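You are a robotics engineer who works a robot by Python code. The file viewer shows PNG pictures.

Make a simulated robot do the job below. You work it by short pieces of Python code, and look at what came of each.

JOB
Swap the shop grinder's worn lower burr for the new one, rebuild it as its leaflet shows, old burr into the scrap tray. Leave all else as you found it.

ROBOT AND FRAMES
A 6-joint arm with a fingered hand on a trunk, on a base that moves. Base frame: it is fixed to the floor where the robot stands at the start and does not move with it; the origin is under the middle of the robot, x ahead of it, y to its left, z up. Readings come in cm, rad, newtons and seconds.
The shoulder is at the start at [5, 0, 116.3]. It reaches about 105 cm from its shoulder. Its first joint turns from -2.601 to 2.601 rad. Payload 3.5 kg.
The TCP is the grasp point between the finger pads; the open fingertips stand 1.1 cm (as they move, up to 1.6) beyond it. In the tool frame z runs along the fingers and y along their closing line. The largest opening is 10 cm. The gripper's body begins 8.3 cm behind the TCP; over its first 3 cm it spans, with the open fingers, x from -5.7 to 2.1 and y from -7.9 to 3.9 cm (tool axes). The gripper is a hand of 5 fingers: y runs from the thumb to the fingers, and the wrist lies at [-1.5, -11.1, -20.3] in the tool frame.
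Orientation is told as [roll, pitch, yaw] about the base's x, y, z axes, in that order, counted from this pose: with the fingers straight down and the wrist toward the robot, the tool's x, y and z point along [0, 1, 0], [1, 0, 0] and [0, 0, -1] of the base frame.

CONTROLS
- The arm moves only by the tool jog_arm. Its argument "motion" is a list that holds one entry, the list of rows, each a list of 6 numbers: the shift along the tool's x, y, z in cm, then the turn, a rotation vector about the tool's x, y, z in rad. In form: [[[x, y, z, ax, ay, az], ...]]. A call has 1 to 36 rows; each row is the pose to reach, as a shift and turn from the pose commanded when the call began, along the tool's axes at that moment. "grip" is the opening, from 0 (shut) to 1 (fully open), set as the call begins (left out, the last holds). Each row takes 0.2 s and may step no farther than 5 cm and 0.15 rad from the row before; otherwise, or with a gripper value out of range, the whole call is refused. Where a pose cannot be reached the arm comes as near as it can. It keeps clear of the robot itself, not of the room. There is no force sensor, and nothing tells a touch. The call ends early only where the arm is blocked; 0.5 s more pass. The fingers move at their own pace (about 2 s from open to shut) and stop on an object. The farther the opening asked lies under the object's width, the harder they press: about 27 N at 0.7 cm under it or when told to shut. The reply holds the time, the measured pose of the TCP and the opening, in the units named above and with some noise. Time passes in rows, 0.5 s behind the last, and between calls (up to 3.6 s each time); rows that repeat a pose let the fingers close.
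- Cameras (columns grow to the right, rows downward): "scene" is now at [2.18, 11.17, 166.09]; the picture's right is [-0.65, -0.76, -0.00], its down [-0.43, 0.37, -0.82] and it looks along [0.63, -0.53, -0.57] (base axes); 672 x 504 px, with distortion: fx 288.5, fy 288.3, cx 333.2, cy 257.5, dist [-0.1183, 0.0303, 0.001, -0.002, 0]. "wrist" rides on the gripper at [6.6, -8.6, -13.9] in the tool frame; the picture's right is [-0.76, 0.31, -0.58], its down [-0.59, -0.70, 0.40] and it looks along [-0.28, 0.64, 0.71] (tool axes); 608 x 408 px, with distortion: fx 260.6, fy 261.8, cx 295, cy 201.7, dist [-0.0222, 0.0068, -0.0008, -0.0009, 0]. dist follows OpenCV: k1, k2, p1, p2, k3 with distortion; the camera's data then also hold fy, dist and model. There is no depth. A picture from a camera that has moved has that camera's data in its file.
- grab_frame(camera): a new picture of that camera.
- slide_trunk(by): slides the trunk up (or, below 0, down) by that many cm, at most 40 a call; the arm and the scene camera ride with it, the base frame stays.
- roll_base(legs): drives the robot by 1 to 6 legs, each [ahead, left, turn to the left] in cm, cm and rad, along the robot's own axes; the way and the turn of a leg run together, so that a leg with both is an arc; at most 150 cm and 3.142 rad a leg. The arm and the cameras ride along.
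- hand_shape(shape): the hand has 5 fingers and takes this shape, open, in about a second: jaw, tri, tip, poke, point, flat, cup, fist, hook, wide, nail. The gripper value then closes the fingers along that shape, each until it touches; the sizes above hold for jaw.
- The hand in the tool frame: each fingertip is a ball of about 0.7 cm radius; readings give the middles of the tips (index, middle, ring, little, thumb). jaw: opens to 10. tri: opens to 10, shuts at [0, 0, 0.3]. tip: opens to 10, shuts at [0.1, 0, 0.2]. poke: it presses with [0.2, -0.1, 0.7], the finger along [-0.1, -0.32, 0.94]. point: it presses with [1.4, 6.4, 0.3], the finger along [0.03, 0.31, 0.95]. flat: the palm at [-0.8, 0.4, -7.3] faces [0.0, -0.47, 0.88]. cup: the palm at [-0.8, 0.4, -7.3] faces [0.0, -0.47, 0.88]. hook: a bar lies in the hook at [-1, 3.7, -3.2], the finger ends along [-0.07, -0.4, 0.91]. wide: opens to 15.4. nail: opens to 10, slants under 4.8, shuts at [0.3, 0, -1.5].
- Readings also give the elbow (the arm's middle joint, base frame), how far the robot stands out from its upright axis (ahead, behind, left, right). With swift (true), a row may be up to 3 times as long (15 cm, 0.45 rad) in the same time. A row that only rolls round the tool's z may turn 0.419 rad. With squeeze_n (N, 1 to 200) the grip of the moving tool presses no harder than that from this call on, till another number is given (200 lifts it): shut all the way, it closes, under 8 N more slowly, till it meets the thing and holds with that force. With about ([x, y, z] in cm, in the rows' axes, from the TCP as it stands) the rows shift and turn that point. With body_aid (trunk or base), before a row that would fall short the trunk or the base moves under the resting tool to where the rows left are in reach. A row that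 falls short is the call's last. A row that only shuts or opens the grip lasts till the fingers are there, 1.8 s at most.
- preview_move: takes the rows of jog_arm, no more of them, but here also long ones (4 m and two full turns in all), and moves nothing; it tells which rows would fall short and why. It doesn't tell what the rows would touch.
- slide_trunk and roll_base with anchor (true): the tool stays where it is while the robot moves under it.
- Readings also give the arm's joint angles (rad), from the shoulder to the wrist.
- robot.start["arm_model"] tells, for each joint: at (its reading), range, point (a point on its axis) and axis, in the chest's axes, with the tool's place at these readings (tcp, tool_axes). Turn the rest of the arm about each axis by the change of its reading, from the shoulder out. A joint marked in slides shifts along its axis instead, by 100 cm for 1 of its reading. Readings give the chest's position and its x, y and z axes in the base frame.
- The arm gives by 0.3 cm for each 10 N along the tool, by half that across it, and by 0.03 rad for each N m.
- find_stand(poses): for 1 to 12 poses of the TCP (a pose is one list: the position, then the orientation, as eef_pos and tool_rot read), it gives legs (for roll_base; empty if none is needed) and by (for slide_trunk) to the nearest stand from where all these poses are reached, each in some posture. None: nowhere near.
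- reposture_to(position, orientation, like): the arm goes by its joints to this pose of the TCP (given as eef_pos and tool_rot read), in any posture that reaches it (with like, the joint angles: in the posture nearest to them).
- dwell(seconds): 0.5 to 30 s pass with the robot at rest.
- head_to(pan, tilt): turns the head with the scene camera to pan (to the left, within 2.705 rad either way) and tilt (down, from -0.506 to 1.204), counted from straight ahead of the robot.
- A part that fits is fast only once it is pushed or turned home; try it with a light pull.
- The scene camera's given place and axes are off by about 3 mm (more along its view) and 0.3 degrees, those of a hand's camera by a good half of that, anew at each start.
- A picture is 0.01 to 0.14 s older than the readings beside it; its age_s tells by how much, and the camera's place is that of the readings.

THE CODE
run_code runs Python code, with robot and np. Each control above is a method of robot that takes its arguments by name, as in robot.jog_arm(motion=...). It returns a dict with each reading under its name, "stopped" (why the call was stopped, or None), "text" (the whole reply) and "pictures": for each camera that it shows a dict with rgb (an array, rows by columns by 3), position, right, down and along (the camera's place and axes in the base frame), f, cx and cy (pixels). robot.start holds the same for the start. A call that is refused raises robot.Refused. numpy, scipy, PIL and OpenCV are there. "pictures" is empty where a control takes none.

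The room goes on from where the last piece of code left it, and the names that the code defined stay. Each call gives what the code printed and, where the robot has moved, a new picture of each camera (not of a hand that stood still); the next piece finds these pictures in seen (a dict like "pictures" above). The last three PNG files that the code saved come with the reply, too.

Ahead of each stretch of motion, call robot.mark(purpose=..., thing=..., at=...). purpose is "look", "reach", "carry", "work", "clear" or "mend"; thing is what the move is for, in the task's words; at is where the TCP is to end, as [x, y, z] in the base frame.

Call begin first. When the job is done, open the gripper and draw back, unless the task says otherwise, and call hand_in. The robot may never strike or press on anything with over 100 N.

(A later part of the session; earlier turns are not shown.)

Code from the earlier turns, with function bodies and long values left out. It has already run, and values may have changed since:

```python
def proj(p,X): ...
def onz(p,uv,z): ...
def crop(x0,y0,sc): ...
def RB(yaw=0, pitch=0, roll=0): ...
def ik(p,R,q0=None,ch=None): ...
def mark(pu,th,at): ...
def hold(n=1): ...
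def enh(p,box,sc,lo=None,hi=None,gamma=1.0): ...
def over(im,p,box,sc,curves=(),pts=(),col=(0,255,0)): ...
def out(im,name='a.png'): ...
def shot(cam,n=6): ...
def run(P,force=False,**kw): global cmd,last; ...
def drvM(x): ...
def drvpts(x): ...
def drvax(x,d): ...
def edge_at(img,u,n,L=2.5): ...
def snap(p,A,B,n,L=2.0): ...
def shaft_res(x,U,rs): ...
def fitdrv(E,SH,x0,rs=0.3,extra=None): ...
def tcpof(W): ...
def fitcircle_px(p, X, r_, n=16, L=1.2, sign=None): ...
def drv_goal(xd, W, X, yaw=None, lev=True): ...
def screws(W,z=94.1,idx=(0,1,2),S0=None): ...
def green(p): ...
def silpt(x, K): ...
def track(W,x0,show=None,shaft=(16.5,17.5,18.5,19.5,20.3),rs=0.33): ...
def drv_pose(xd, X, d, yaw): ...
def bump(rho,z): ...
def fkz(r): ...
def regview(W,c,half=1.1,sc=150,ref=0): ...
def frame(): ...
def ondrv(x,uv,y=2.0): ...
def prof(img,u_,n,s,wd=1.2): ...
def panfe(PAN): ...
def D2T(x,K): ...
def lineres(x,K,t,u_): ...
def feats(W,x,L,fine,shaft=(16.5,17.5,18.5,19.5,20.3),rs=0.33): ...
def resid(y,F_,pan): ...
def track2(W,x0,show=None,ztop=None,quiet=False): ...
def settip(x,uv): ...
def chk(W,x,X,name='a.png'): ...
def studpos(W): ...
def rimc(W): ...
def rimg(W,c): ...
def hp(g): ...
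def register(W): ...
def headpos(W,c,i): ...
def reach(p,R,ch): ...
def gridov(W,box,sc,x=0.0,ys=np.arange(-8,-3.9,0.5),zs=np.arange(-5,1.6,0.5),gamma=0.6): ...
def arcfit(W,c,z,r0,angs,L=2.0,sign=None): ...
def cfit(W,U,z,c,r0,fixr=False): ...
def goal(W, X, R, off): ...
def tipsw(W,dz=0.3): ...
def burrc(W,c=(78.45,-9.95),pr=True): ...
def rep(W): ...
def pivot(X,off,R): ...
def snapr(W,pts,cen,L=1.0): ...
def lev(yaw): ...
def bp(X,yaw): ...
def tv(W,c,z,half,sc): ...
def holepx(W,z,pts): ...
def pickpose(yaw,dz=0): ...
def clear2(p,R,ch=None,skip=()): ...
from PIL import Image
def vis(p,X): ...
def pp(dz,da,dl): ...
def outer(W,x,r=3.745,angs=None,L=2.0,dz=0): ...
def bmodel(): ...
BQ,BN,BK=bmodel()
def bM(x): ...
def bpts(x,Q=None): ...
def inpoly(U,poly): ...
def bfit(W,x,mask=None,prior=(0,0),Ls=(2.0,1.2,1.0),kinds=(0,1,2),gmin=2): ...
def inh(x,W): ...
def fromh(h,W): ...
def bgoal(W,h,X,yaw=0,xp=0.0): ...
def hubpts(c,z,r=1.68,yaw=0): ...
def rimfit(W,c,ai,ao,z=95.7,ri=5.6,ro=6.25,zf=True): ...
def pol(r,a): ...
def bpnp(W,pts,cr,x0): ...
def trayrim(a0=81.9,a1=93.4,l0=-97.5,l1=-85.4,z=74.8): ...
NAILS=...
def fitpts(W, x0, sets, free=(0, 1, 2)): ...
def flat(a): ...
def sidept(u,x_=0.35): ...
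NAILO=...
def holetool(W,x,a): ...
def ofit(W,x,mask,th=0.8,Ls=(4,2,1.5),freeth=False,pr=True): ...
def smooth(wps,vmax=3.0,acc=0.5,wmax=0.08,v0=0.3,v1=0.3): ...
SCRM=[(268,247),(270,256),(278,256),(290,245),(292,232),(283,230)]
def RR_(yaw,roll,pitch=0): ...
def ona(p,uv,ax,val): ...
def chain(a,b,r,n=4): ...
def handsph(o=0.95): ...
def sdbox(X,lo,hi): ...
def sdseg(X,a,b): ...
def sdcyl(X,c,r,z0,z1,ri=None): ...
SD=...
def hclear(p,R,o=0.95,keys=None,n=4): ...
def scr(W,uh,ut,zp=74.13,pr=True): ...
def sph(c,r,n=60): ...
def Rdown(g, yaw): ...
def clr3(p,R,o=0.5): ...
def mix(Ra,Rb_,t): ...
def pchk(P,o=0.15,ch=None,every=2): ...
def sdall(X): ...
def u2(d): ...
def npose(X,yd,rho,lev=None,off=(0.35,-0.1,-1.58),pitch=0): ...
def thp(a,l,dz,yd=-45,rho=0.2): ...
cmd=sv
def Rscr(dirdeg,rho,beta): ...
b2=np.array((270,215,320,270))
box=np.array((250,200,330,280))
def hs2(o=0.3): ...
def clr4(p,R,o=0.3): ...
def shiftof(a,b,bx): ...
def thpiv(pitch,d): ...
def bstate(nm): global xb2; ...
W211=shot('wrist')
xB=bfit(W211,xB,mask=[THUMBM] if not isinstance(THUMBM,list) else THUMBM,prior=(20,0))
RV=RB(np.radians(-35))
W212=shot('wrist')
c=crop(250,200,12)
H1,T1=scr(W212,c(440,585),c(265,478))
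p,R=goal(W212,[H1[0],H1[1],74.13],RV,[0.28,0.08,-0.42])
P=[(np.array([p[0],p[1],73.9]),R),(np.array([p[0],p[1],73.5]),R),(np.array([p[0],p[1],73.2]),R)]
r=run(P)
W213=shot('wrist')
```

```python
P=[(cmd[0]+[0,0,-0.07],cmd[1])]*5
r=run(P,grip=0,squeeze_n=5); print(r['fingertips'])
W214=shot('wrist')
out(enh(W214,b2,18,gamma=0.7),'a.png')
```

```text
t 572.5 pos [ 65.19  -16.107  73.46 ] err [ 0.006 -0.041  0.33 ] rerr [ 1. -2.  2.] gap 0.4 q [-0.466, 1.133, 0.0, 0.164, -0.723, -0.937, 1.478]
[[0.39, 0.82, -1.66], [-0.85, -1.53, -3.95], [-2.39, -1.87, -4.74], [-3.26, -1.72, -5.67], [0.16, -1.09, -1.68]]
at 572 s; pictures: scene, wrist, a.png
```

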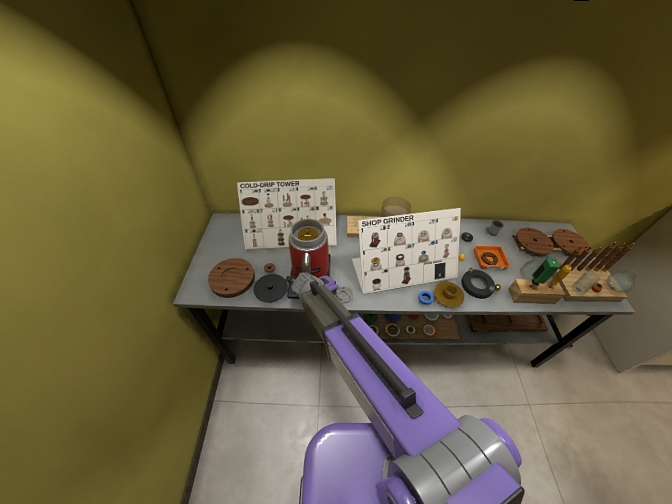

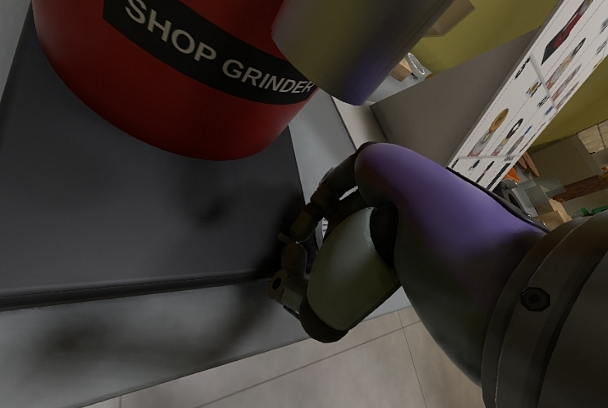

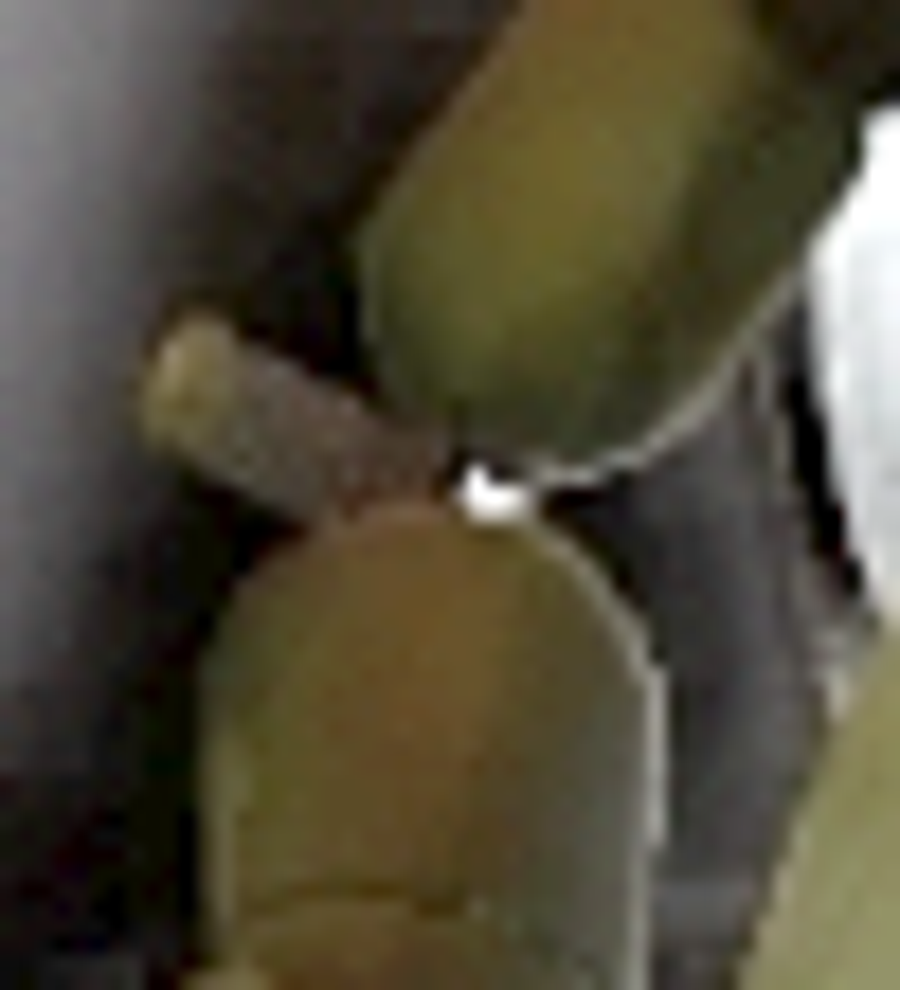

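```python
def sd_bb(X):
    r=np.hypot(X[:,0]-xB[0],X[:,1]-xB[1])-3.9; z=X[:,2]-xB[2]
    return np.where((r>0)&(z>0),np.hypot(r,z),np.maximum(r,z))
SD['bb']=sd_bb
xB[3:5]=0
tS=np.array([1.32,0.05,-0.33]); dS=np.array([0.99,0,0.14])
def hole(a): return bpts(xB,np.array([pol(2.81,a)]))[0]
print([hole(a) for a in (0,120,-120)], np.abs(BQ[:,:2]).max())
for a in (-120,):
  for yd in (0,15,30,45):
    for rho in (55,62,68,72):
        R=Rdown((np.sin(np.radians(rho)),0,np.cos(np.radians(rho))),np.radians(yd))
        p=hole(a)+[0,0,-0.45]-R@tS
        q,bad=ik(p,R)
        print(a,yd,rho,[(x,y) for x,y,z in hclear(p,R,0.1,keys=['bb','bench','plate','spout','body','shop'],n=4)],q.round(2),bad)
```

```text
[array([ 68.977, -23.508,  72.783]), array([ 64.668, -21.245,  72.783]), array([ 64.863, -26.108,  72.783])] 3.745
-120 0 55 [(0.3, 'bb'), (1.03, 'bench'), (2.15, 'plate'), (4.22, 'body')] [-0.47  1.02  0.    0.19 -1.26 -1.13  0.82] []
-120 0 62 [(0.24, 'bb'), (0.88, 'bench'), (1.13, 'plate'), (3.79, 'body')] [-0.49  1.    0.    0.2  -1.33 -1.22  0.8 ] []
-120 0 68 [(0.17, 'bb'), (0.25, 'plate'), (0.73, 'bench'), (3.49, 'body')] [-0.51  0.99  0.    0.22 -1.39 -1.29  0.78] []
-120 0 72 [(-0.34, 'plate'), (0.11, 'bb'), (0.62, 'bench'), (3.33, 'body')] [-0.52  0.97  0.    0.23 -1.43 -1.33  0.76] []
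-120 15 55 [(0.3, 'bb'), (1.03, 'bench'), (2.01, 'plate'), (5.25, 'body')] [-0.44  0.98  0.    0.15 -1.4  -0.89  0.8 ] []
-120 15 62 [(0.24, 'bb'), (0.88, 'bench'), (1.04, 'plate'), (5.01, 'body')] [-0.47  0.96  0.    0.16 -1.49 -0.98  0.8 ] []
-120 15 68 [(0.17, 'bb'), (0.21, 'plate'), (0.73, 'bench'), (4.85, 'body')] [-0.5   0.94  0.    0.17 -1.56 -1.05  0.8 ] []
-120 15 72 [(-0.34, 'plate'), (0.11, 'bb'), (0.62, 'bench'), (4.52, 'spout')] [-0.51  0.93  0.    0.18 -1.6  -1.1   0.8 ] []
-120 30 55 [(0.3, 'bb'), (1.03, 'bench'), (1.66, 'plate'), (5.57, 'shop')] [-0.39  0.94  0.    0.12 -1.61 -0.62  0.83] []
-120 30 62 [(0.24, 'bb'), (0.88, 'bench'), (0.92, 'plate'), (5.74, 'shop')] [-0.42  0.92  0.    0.13 -1.72 -0.73  0.87] []
-120 30 68 [(0.17, 'bb'), (0.3, 'plate'), (0.73, 'bench'), (5.88, 'shop')] [-0.45  0.89  0.    0.14 -1.8  -0.81  0.89] []
-120 30 72 [(-0.2, 'plate'), (0.11, 'bb'), (0.62, 'bench'), (5.73, 'spout')] [-0.46  0.88  0.    0.14 -1.85 -0.87  0.9 ] []
-120 45 55 [(0.3, 'bb'), (1.03, 'bench'), (1.55, 'plate'), (5.32, 'shop')] [-0.31  0.92  0.    0.09 -1.98 -0.36  1.02] []
-120 45 62 [(0.24, 'bb'), (0.86, 'plate'), (0.88, 'bench'), (5.48, 'shop')] [-0.34  0.88  0.    0.1  -2.12 -0.48  1.09] []
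-120 45 68 [(0.17, 'bb'), (0.27, 'plate'), (0.73, 'bench'), (5.62, 'shop')] [-0.36  0.85  0.    0.11 -2.2  -0.59  1.12] []
-120 45 72 [(-0.09, 'plate'), (0.11, 'bb'), (0.62, 'bench'), (5.7, 'shop')] [-0.38  0.84  0.    0.11 -2.25 -0.66  1.13] []
at 572 s; pictures: none, as the robot has not moved
```

```python
def spacing(r): t=np.array(r['fingertips']); return float(np.linalg.norm(t[0]-t[4]))
def Rro(rho,yd): return Rdown((np.sin(np.radians(rho)),0,np.cos(np.radians(rho))),np.radians(yd))
RI=Rro(62,5); Hh=hole(-120)
mark('carry','screw into the new burr',Hh+[0,0,-0.45]-RI@tS)
r=run([(cmd[0]+[0,0,0.8*k],cmd[1]) for k in (1,2,2.6)]); print(spacing(r),r['fingertips'])
Wl=frame(); out(enh(Wl,b2,18,gamma=0.7),'b.png')
if spacing(r)>1.45:
    R0_=cmd[1]; t0=cmd[0]+R0_@tS; t1=Hh+[0,0,1.0]
    wps=[]
    for s,dz in ((0.25,0.55),(0.5,0.7),(0.75,0.55),(1,0)):
        Rk=mix(R0_,RI,s); wps.append((t0+(t1-t0)*s+[0,0,dz]-Rk@tS,Rk))
    P=smooth(wps,vmax=1.2,acc=0.2,wmax=0.1,v0=0.3,v1=0.3)
    cl=[hclear(a,b,0.1,keys=['bb','bench','plate','spout','body','shop'],n=1)[0][:2] for a,b in P]; print(len(P),cl)
    if min(c_[0] for c_ in cl)>0.6:
        r=run(P); print(spacing(r),r['fingertips'])
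        W215=shot('wrist',3); out(enh(W215,(230,170,350,290),8,gamma=0.7),'a.png')
```

```text
t 573.6 pos [ 65.179 -16.142  74.94 ] err [-0.005 -0.076 -0.27 ] rerr [ 0.  1. -1.] gap 0.07 q [-0.464, 1.159, 0.0, 0.155, -0.709, -0.958, 1.456]
1.7661257033405067 [[0.61, 0.72, -1.59], [-0.83, -1.51, -4.58], [-2.31, -1.91, -5.13], [-3.28, -1.75, -5.97], [0.31, -1.02, -1.55]]
17 [(1.86, 'plate'), (1.93, 'plate'), (2.01, 'plate'), (2.08, 'plate'), (2.11, 'plate'), (2.19, 'plate'), (2.33, 'spout'), (2.41, 'spout'), (2.55, 'spout'), (2.71, 'spout'), (2.7, 'spout'), (2.72, 'bb'), (2.45, 'bb'), (2.21, 'bb'), (2.02, 'bb'), (1.82, 'bb'), (1.69, 'bb')]
t 577.5 pos [ 64.803 -27.089  74.87 ] err [-0.089 -0.069  0.077] rerr [0. 1. 5.] gap 0.0 q [-0.49, 1.007, 0.0, 0.18, -1.37, -1.138, 0.773]
1.2198770429842511 [[0.48, 0.56, -1.6], [-0.83, -1.51, -4.58], [-2.26, -1.88, -5.27], [-3.28, -1.85, -6.05], [0.28, -0.64, -1.69]]
at 578 s; pictures: scene, wrist, b.png, a.png
```

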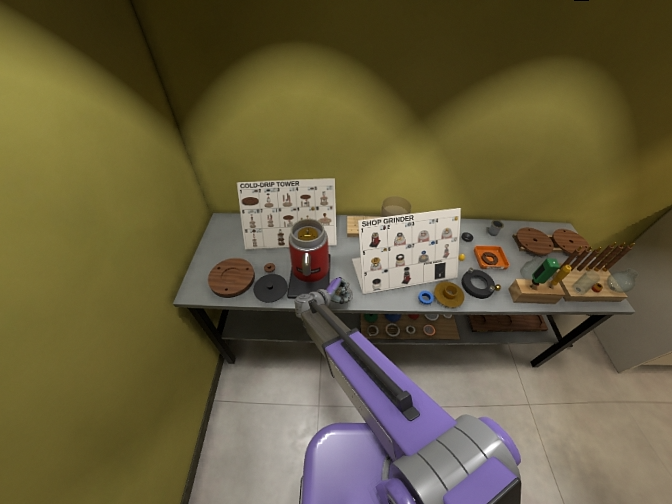

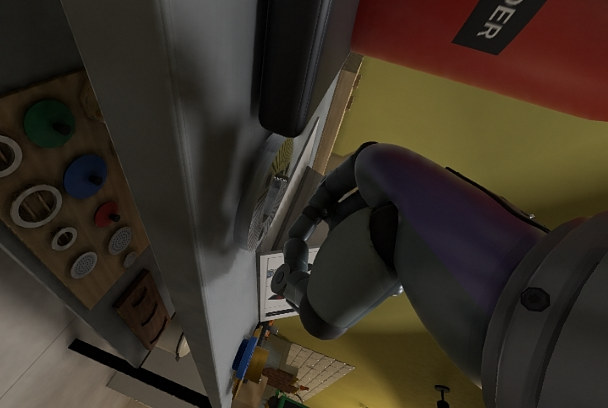

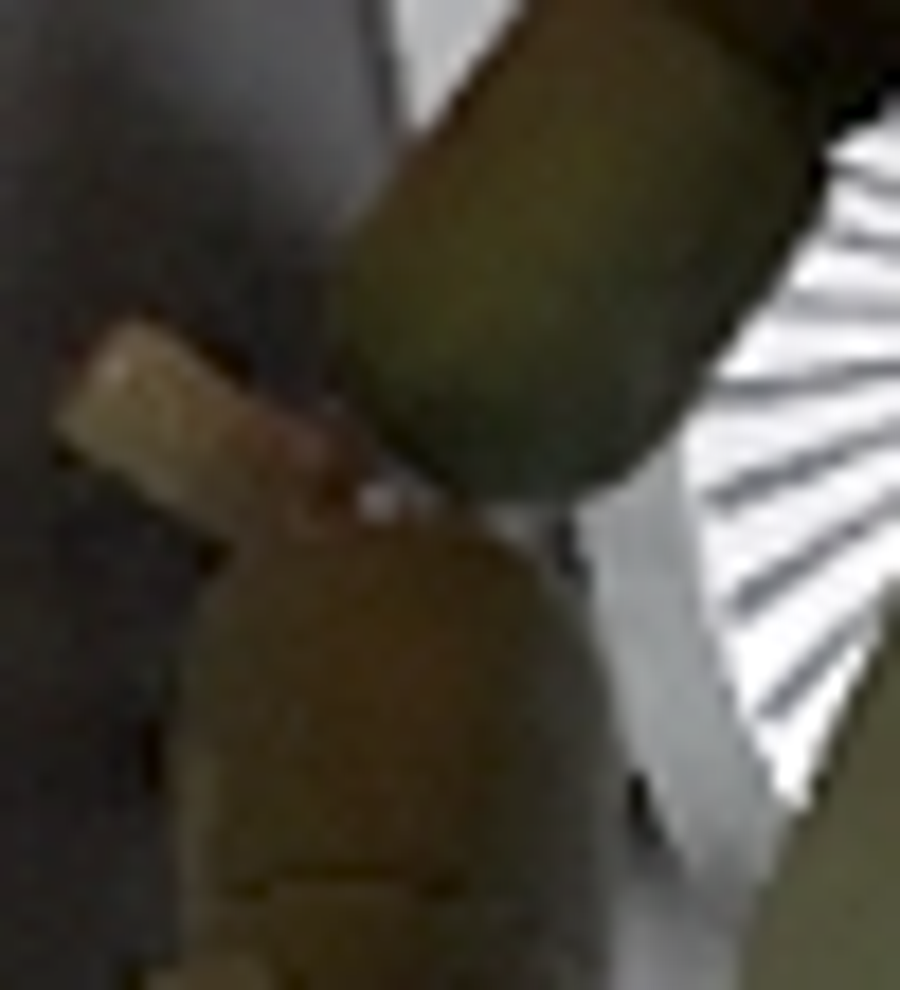

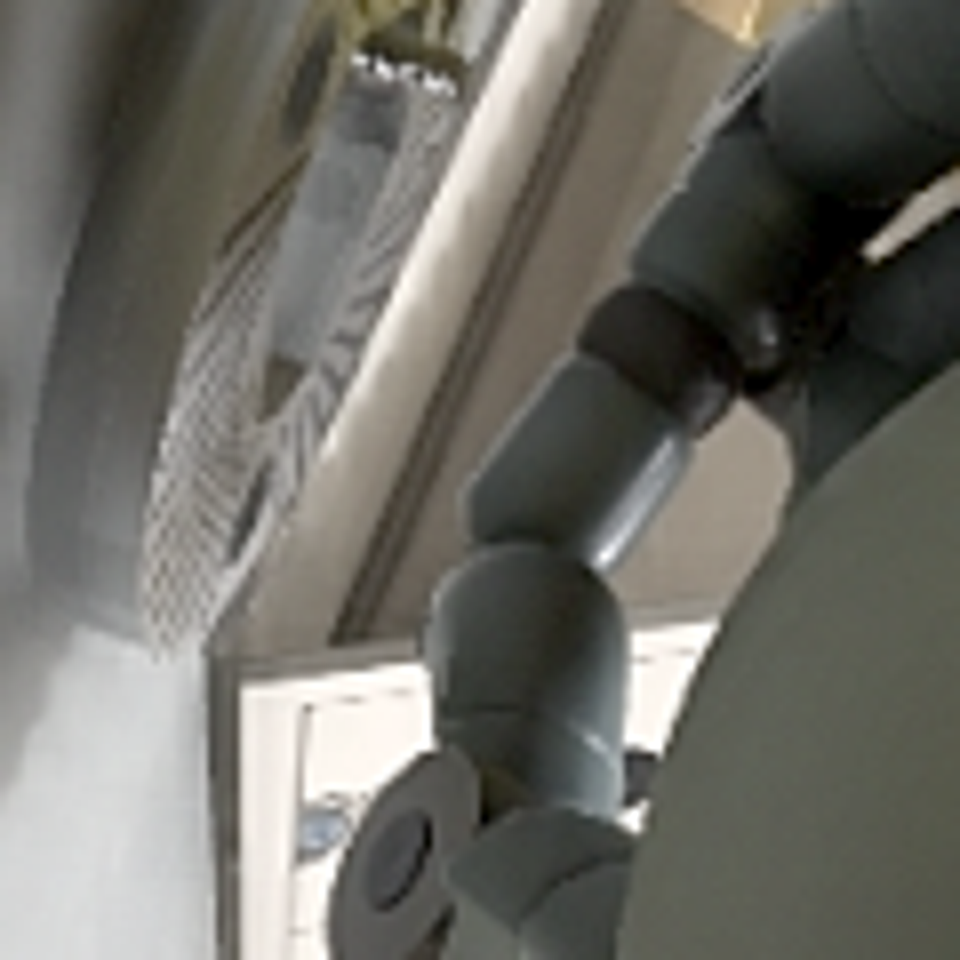

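```python
W215=shot('wrist',8); S199=shot('scene',10)
out(enh(W215,(180,0,380,300),4,gamma=0.6),'a.png')
out(enh(S199,(280,255,380,325),12,gamma=0.7),'b.png')
```

```text
at 578 s; pictures: a.png, b.png
```

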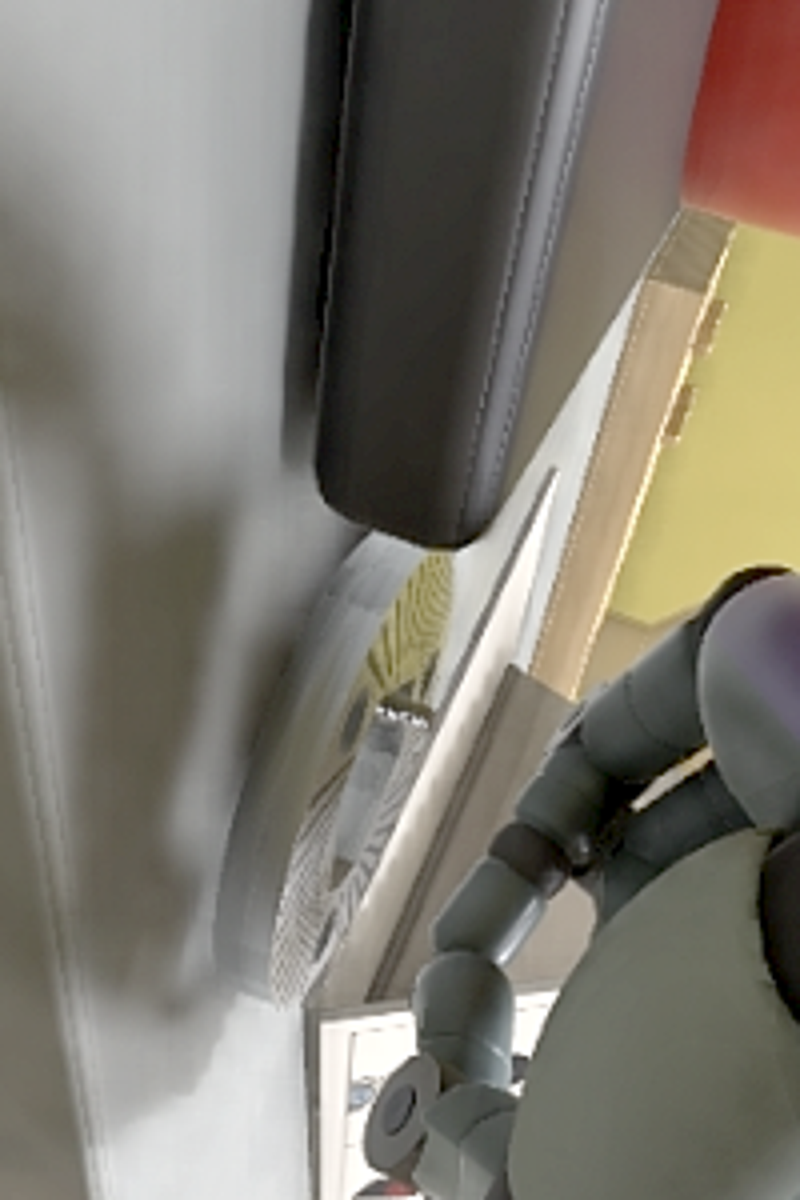

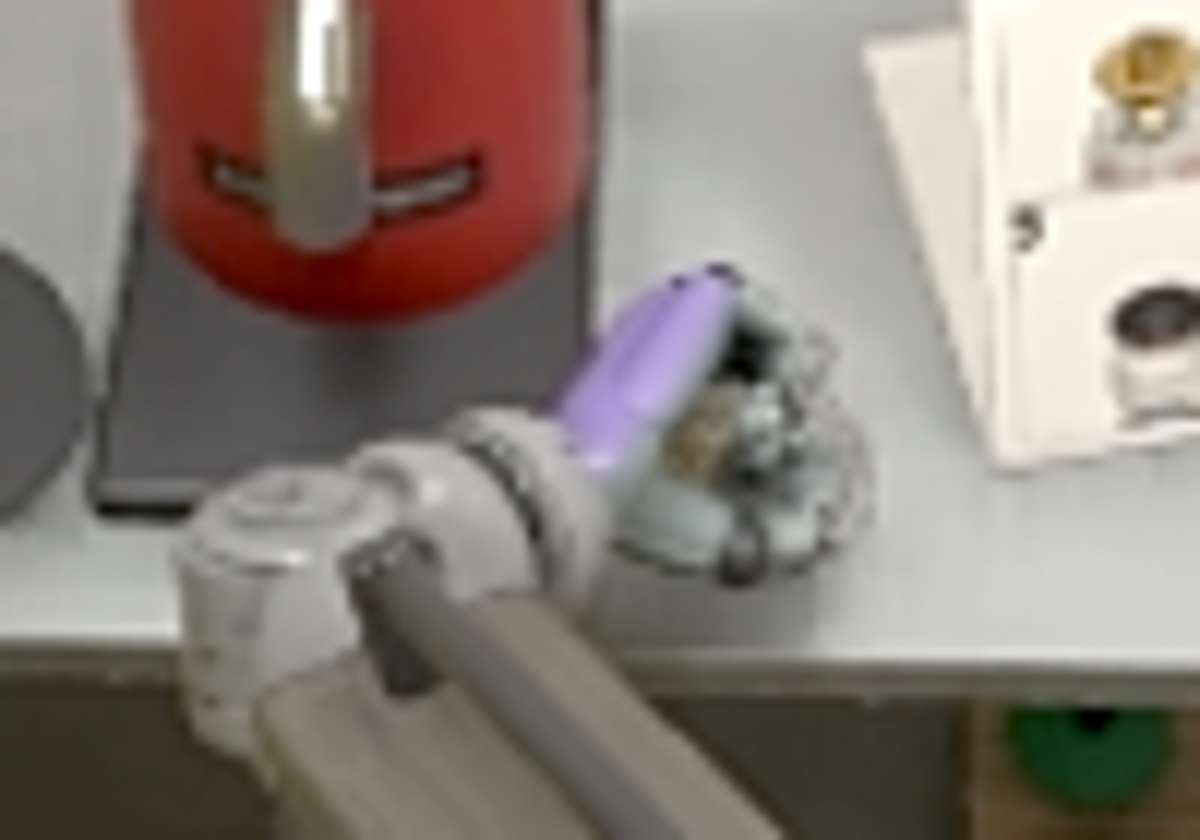

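```python
RL=RB(0.0); pL=np.array([66.0,-27.0,79.0])
mark('mend','find the dropped screw',pL)
P=smooth([(cmd[0]+[0,0,2.0],mix(cmd[1],RL,0.3)),(pL,RL)],vmax=2,acc=0.4,wmax=0.13)
print(len(P),[hclear(a,b,0.1,keys=['bb','bench','plate','spout','body','shop'],n=1)[0][:2] for a,b in P])
r=run(P)
W216=shot('wrist'); S200=shot('scene',8)
Image.fromarray(W216['rgb']).resize((1216,816),Image.BICUBIC).save('/tmp/a.png')
out(enh(S200,(280,245,380,325),11,gamma=0.7),'b.png')
```

```text
12 [(1.94, 'bb'), (2.4, 'bb'), (3.04, 'bb'), (3.85, 'bb'), (4.53, 'bb'), (4.22, 'shop'), (3.76, 'shop'), (3.32, 'shop'), (2.96, 'shop'), (2.7, 'shop'), (2.53, 'shop'), (2.44, 'shop')]
t 580.2 pos [ 66.048 -27.065  78.98 ] err [ 0.048 -0.065 -0.02 ] rerr [-2.  1.  1.] gap 0.0 q [-0.169, 1.178, 0.0, 0.086, -0.22, -0.555, 0.34]
at 580 s; pictures: scene, wrist, a.png, b.png
```

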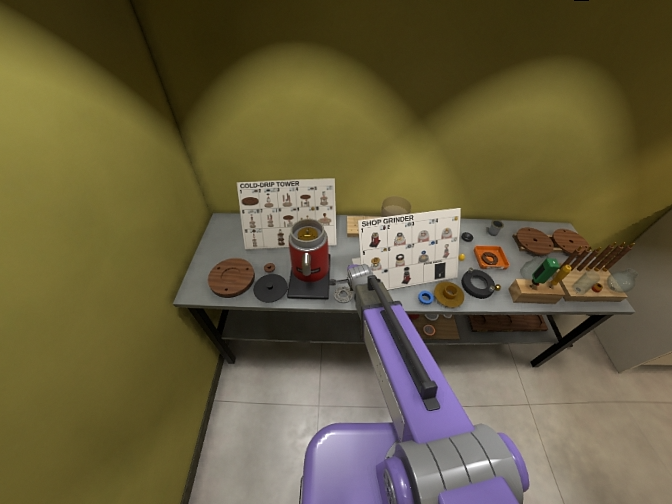

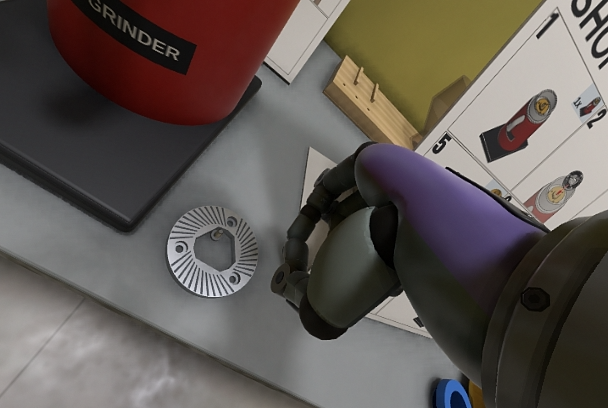

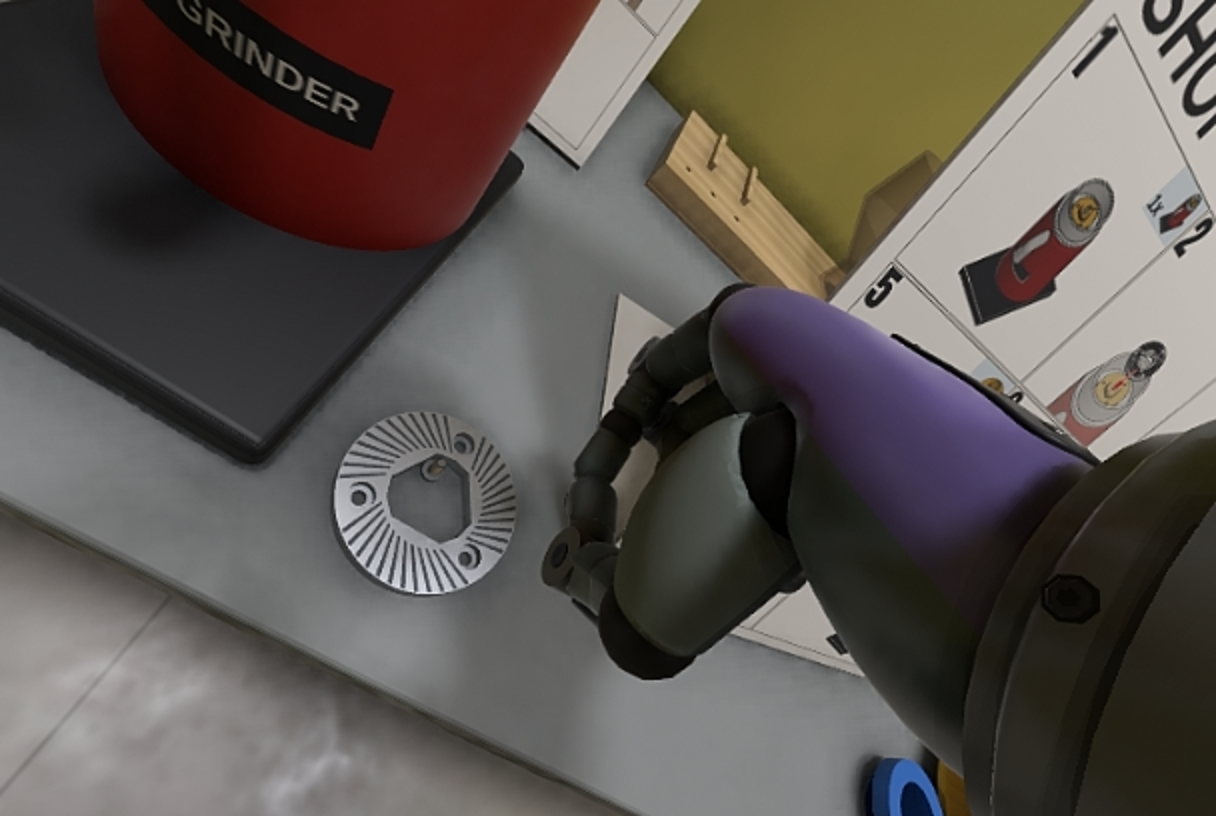

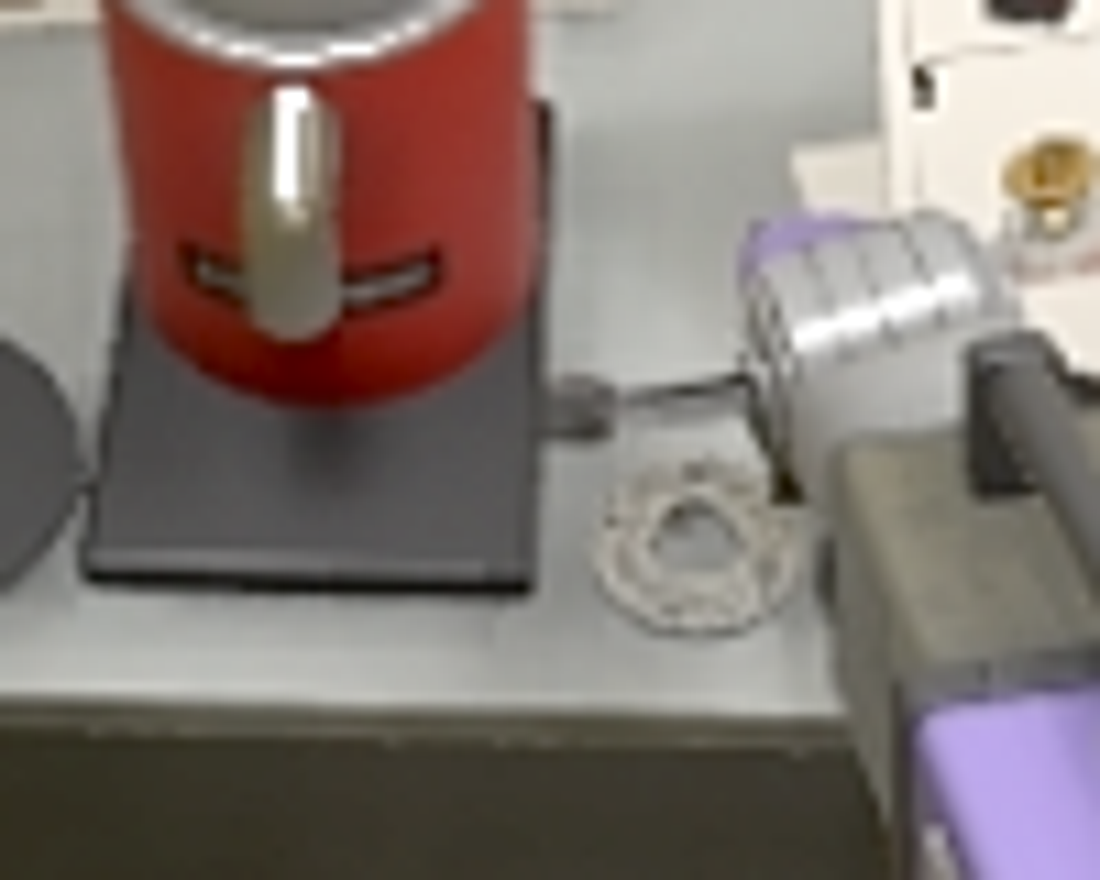

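```python
out(enh(W216,(190,210,250,275),16),'a.png')
out(enh(W216,(315,45,430,160),8),'b.png')
xB2=bfit(W216,xB,prior=(20,0))
```

```text
bfit [ 66.254 -23.846  72.594] tilt [0.1 0.6] yaw 2.2 n 110 rms 0.32
at 580 s; pictures: a.png, b.png
```

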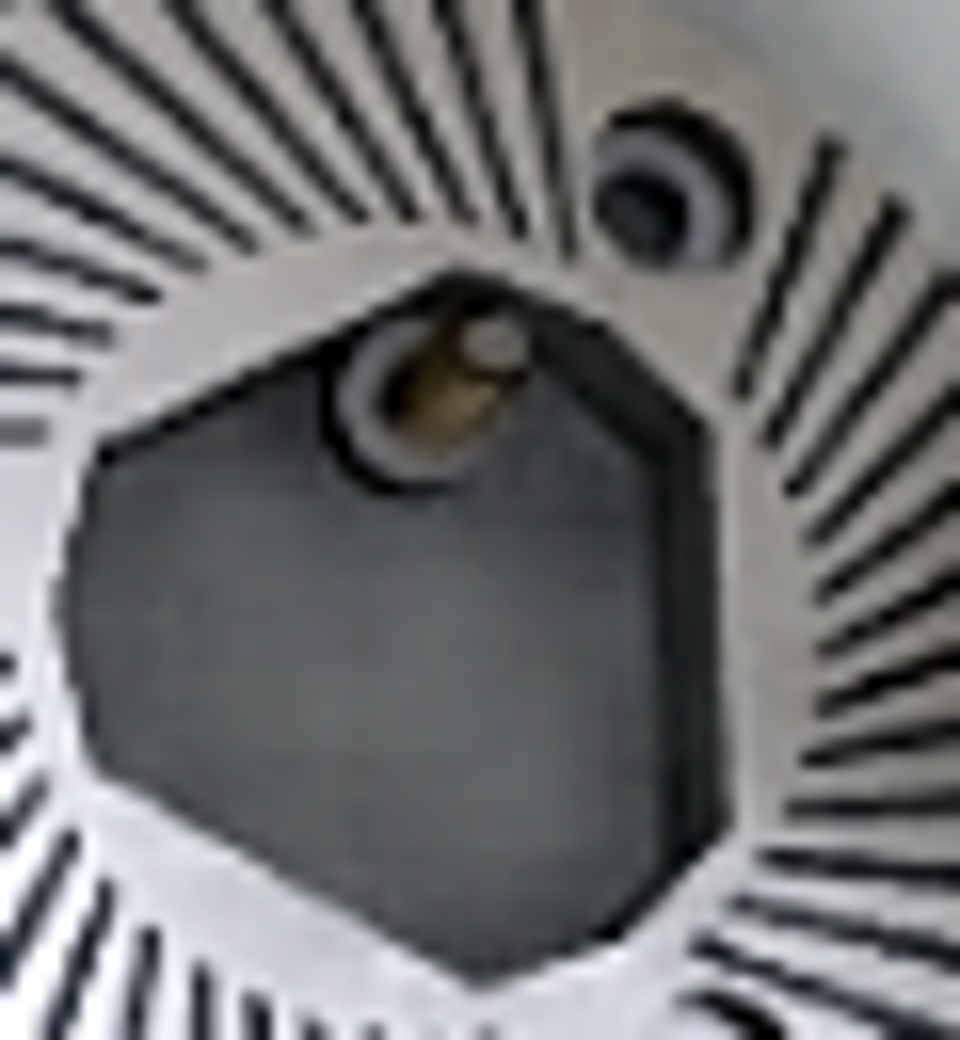

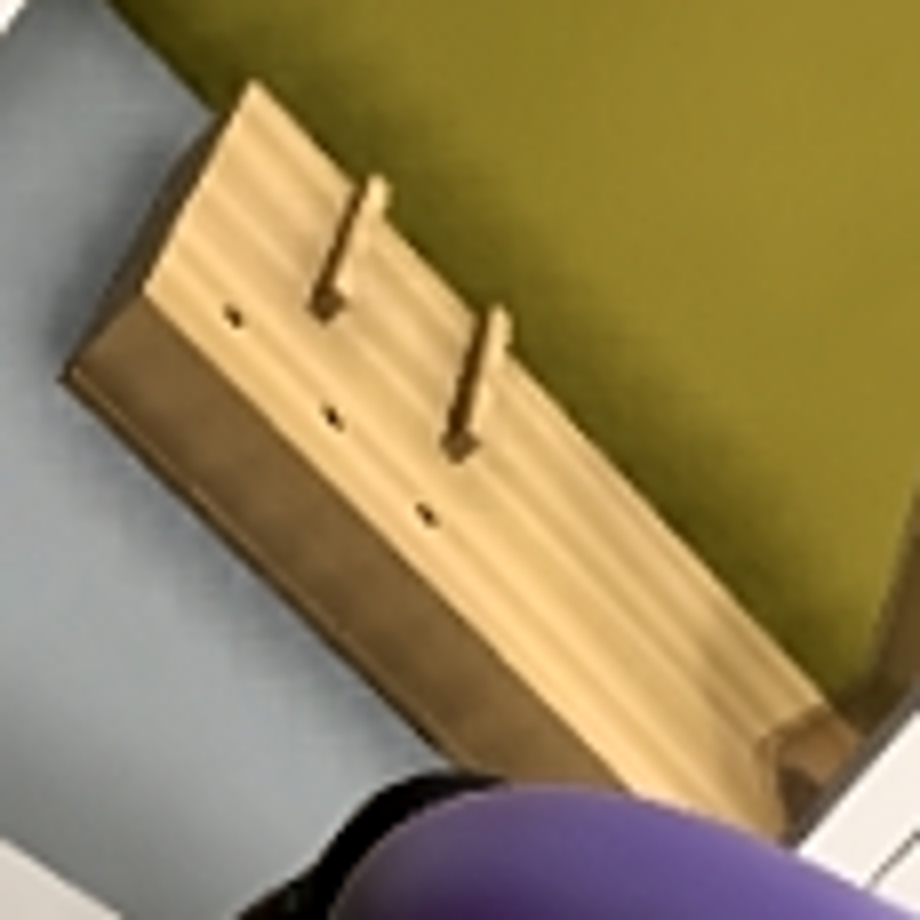

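```python
c=crop(190,210,16)
zt=xB2[2]-0.7
TA=onz(W216,c(495,340),zt+1.32); UA=onz(W216,c(418,400),zt+0.4); print(TA,UA, TA-xB2[:3])
xB=xB2.copy(); xB[3:5]=0
print([hole(a) for a in (0,120,-120)])
RV=RB(np.radians(-19))
p,R=goal(W216,TA+[0,0,0.6],RV,[0.25,0.0,-0.5]); print(p,hclear(p,R,0.8,keys=['bb','bench','plate','spout','body','shop']),ik(p,R))
print(NAILS,NAILO,SCRM)
```

```text
[ 67.386 -23.275  73.214] [ 67.328 -23.238  72.294] [1.132 0.572 0.62 ]
[array([ 69.062, -23.737,  72.594]), array([ 64.756, -21.469,  72.594]), array([ 64.945, -26.333,  72.594])]
[ 67.208 -23.583  73.347] [(1.5, 'bb', [0.2, -1.6, -1.5]), (2.04, 'bench', [0.2, -1.6, -1.5]), (2.07, 'shop', [-4.4, 2.4, -5.1]), (3.2, 'plate', [0.7, -3.8, -2.2])] (array([-0.289,  1.11 ,  0.   ,  0.135, -0.63 , -0.663,  1.067]), [])
[(266, 290), (268, 276), (280, 266), (280, 247), (289, 240), (288, 228), (298, 212), (312, 190), (420, 190), (420, 345), (315, 345), (303, 330), (297, 315), (283, 306), (270, 297)] [(257, 300), (264, 286), (273, 280), (274, 258), (284, 252), (298, 254), (304, 262), (312, 246), (290, 232), (292, 215), (312, 190), (420, 190), (420, 345), (315, 345), (303, 331), (277, 322), (262, 314)] [(268, 247), (270, 256), (278, 256), (290, 245), (292, 232), (283, 230)]
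at 580 s; pictures: none, as the robot has not moved
```

```python
mark('mend','screw in the burr opening',p-[0,0,1])
P=smooth([(p+[0,-0.3,1.8],R),(p,R)],vmax=1.5,acc=0.3)
print(len(P),min(hclear(a,b,0.8,keys=['bb','plate','spout','body','shop'],n=1)[0][0] for a,b in P))
r=run(P,grip=0.13); print(r['fingertips'])
W217=shot('wrist'); out(enh(W217,box,12,gamma=0.7),'a.png')
x1=bfit(W217,xB,mask=[np.array(NAILO)],prior=(30,0))
```

```text
9 1.5
t 582.4 pos [ 67.207 -23.655  73.49 ] err [-0.001 -0.072  0.143] rerr [-1. -1.  2.] gap 1.3 q [-0.291, 1.112, 0.0, 0.136, -0.634, -0.668, 1.066]
[[0.37, 1.42, -1.35], [-0.89, -1.31, -3.19], [-2.46, -1.53, -4.12], [-3.26, -1.63, -4.88], [0.26, -1.53, -1.52]]
bfit [ 66.193 -23.884  72.731] tilt [1.  0.1] yaw 2.0 n 68 rms 0.36
at 582 s; pictures: scene, wrist, a.png
```

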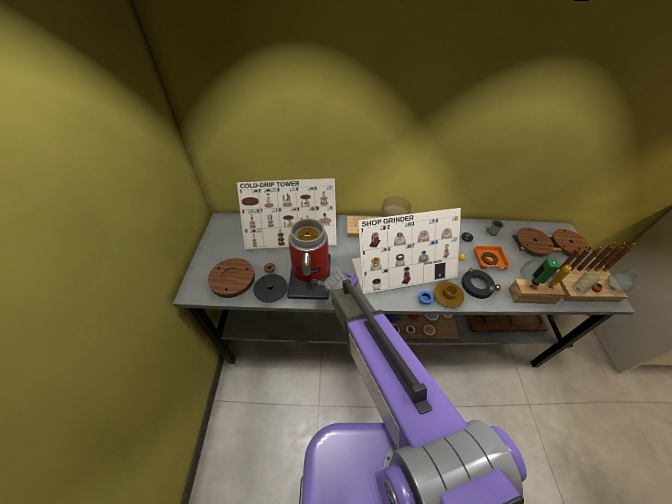

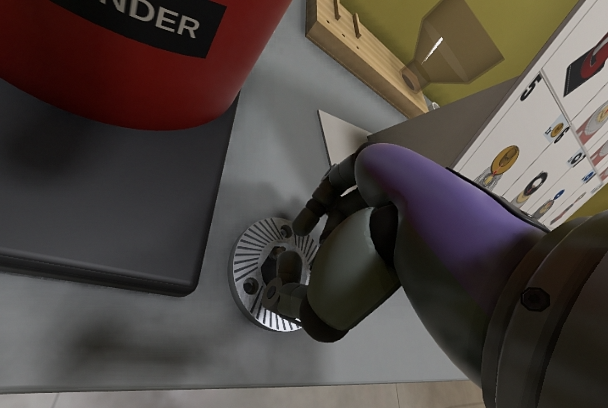

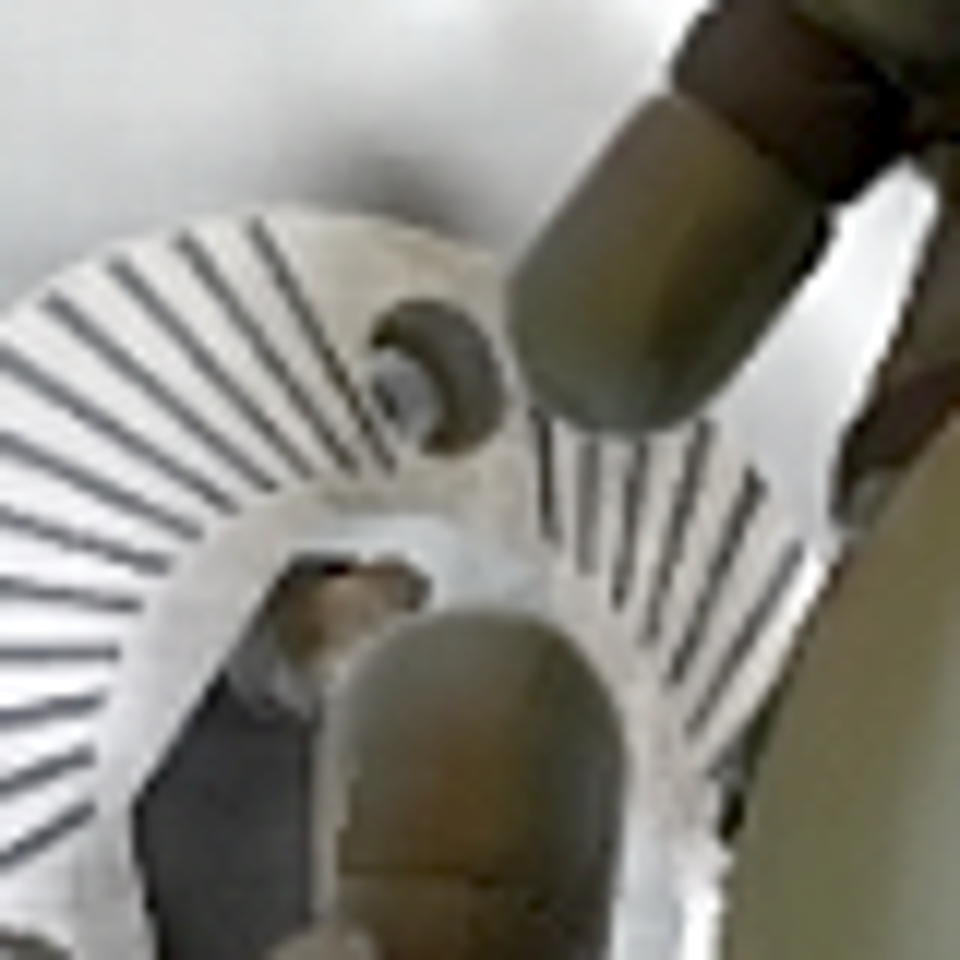

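```python
c=crop(250,200,12); pt,Rt=tcpof(W217)
T1=onz(W217,c(398,592),x1[2]+0.62); T2=x1[:3]+(TA-xB2[:3])
print(T1,T2,Rt.T@(T1-pt),Rt.T@(T2-pt), proj(W217,T2),c(398,592), Rt.T@(x1[:3]-pt))
im=enh(W217,(265,230,305,270),24,gamma=0.7)
circ=lambda C,r:C+r*np.c_[np.cos(np.linspace(0,6.28,40)),np.sin(np.linspace(0,6.28,40)),np.zeros(40)]
out(over(im,W217,np.array((265,230,305,270)),24,curves=[circ(T2,0.225),circ(T2-[0,0,0.92],0.475),circ(T2-[0,0,0.92],0.225)]),'a.png')
```

```text
[ 67.304 -23.247  73.351] [ 67.324 -23.312  73.351] [ 0.319 -0.053  0.304] [ 0.263 -0.012  0.304] [283.506 248.787] (282.6666666666667, 248.83333333333334) [-0.646 -0.895  0.925]
at 582 s; pictures: a.png
```

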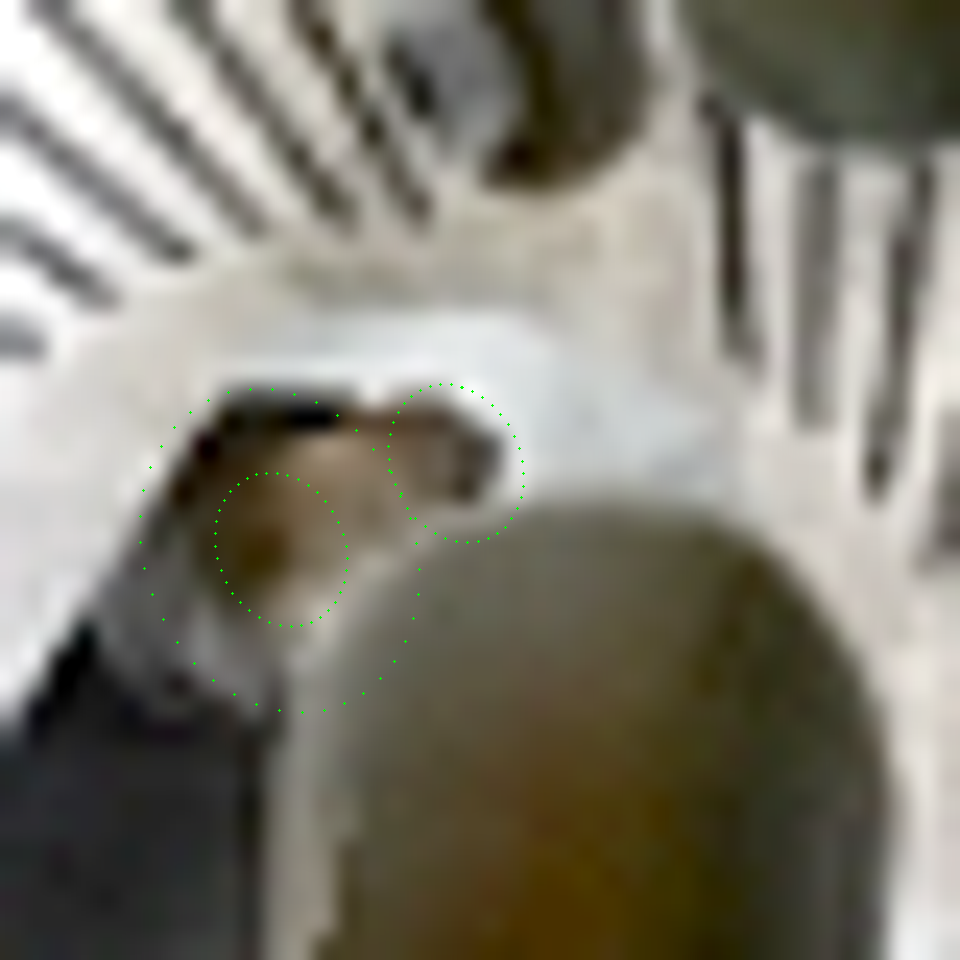

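```python
p0=cmd[0].copy(); R=cmd[1]
d=R@np.array([0.03,0.02,0])
r=run([(p0+d+[0,0,-z],R) for z in (0.5,0.95,1.2)]); print(r['fingertips'])
W218=frame(); out(enh(W218,b2,18,gamma=0.7),'b.png')
r=run(hold(5),grip=0,squeeze_n=5); print(r['fingertips'],spacing(r))
W219=shot('wrist',4); out(enh(W219,(265,215,315,270),18,gamma=0.7),'a.png')
```

```text
t 583.3 pos [ 67.373 -23.689  72.07 ] err [ 0.137 -0.128 -0.077] rerr [-1. -1.  2.] gap 1.3 q [-0.291, 1.094, 0.0, 0.141, -0.646, -0.653, 1.084]
[[0.37, 1.42, -1.35], [-0.89, -1.31, -3.19], [-2.46, -1.53, -4.12], [-3.26, -1.63, -4.88], [0.26, -1.53, -1.52]]
t 585.1 pos [ 67.351 -23.685  72.1  ] err [ 0.115 -0.124 -0.047] rerr [-1. -1.  2.] gap 0.05 q [-0.291, 1.094, 0.0, 0.141, -0.646, -0.653, 1.084]
[[0.44, 0.49, -1.73], [-0.81, -1.47, -3.83], [-2.27, -1.76, -4.75], [-3.16, -1.77, -5.42], [0.22, -0.91, -1.57]] 1.4261837188805655
at 585 s; pictures: scene, wrist, b.png, a.png
```

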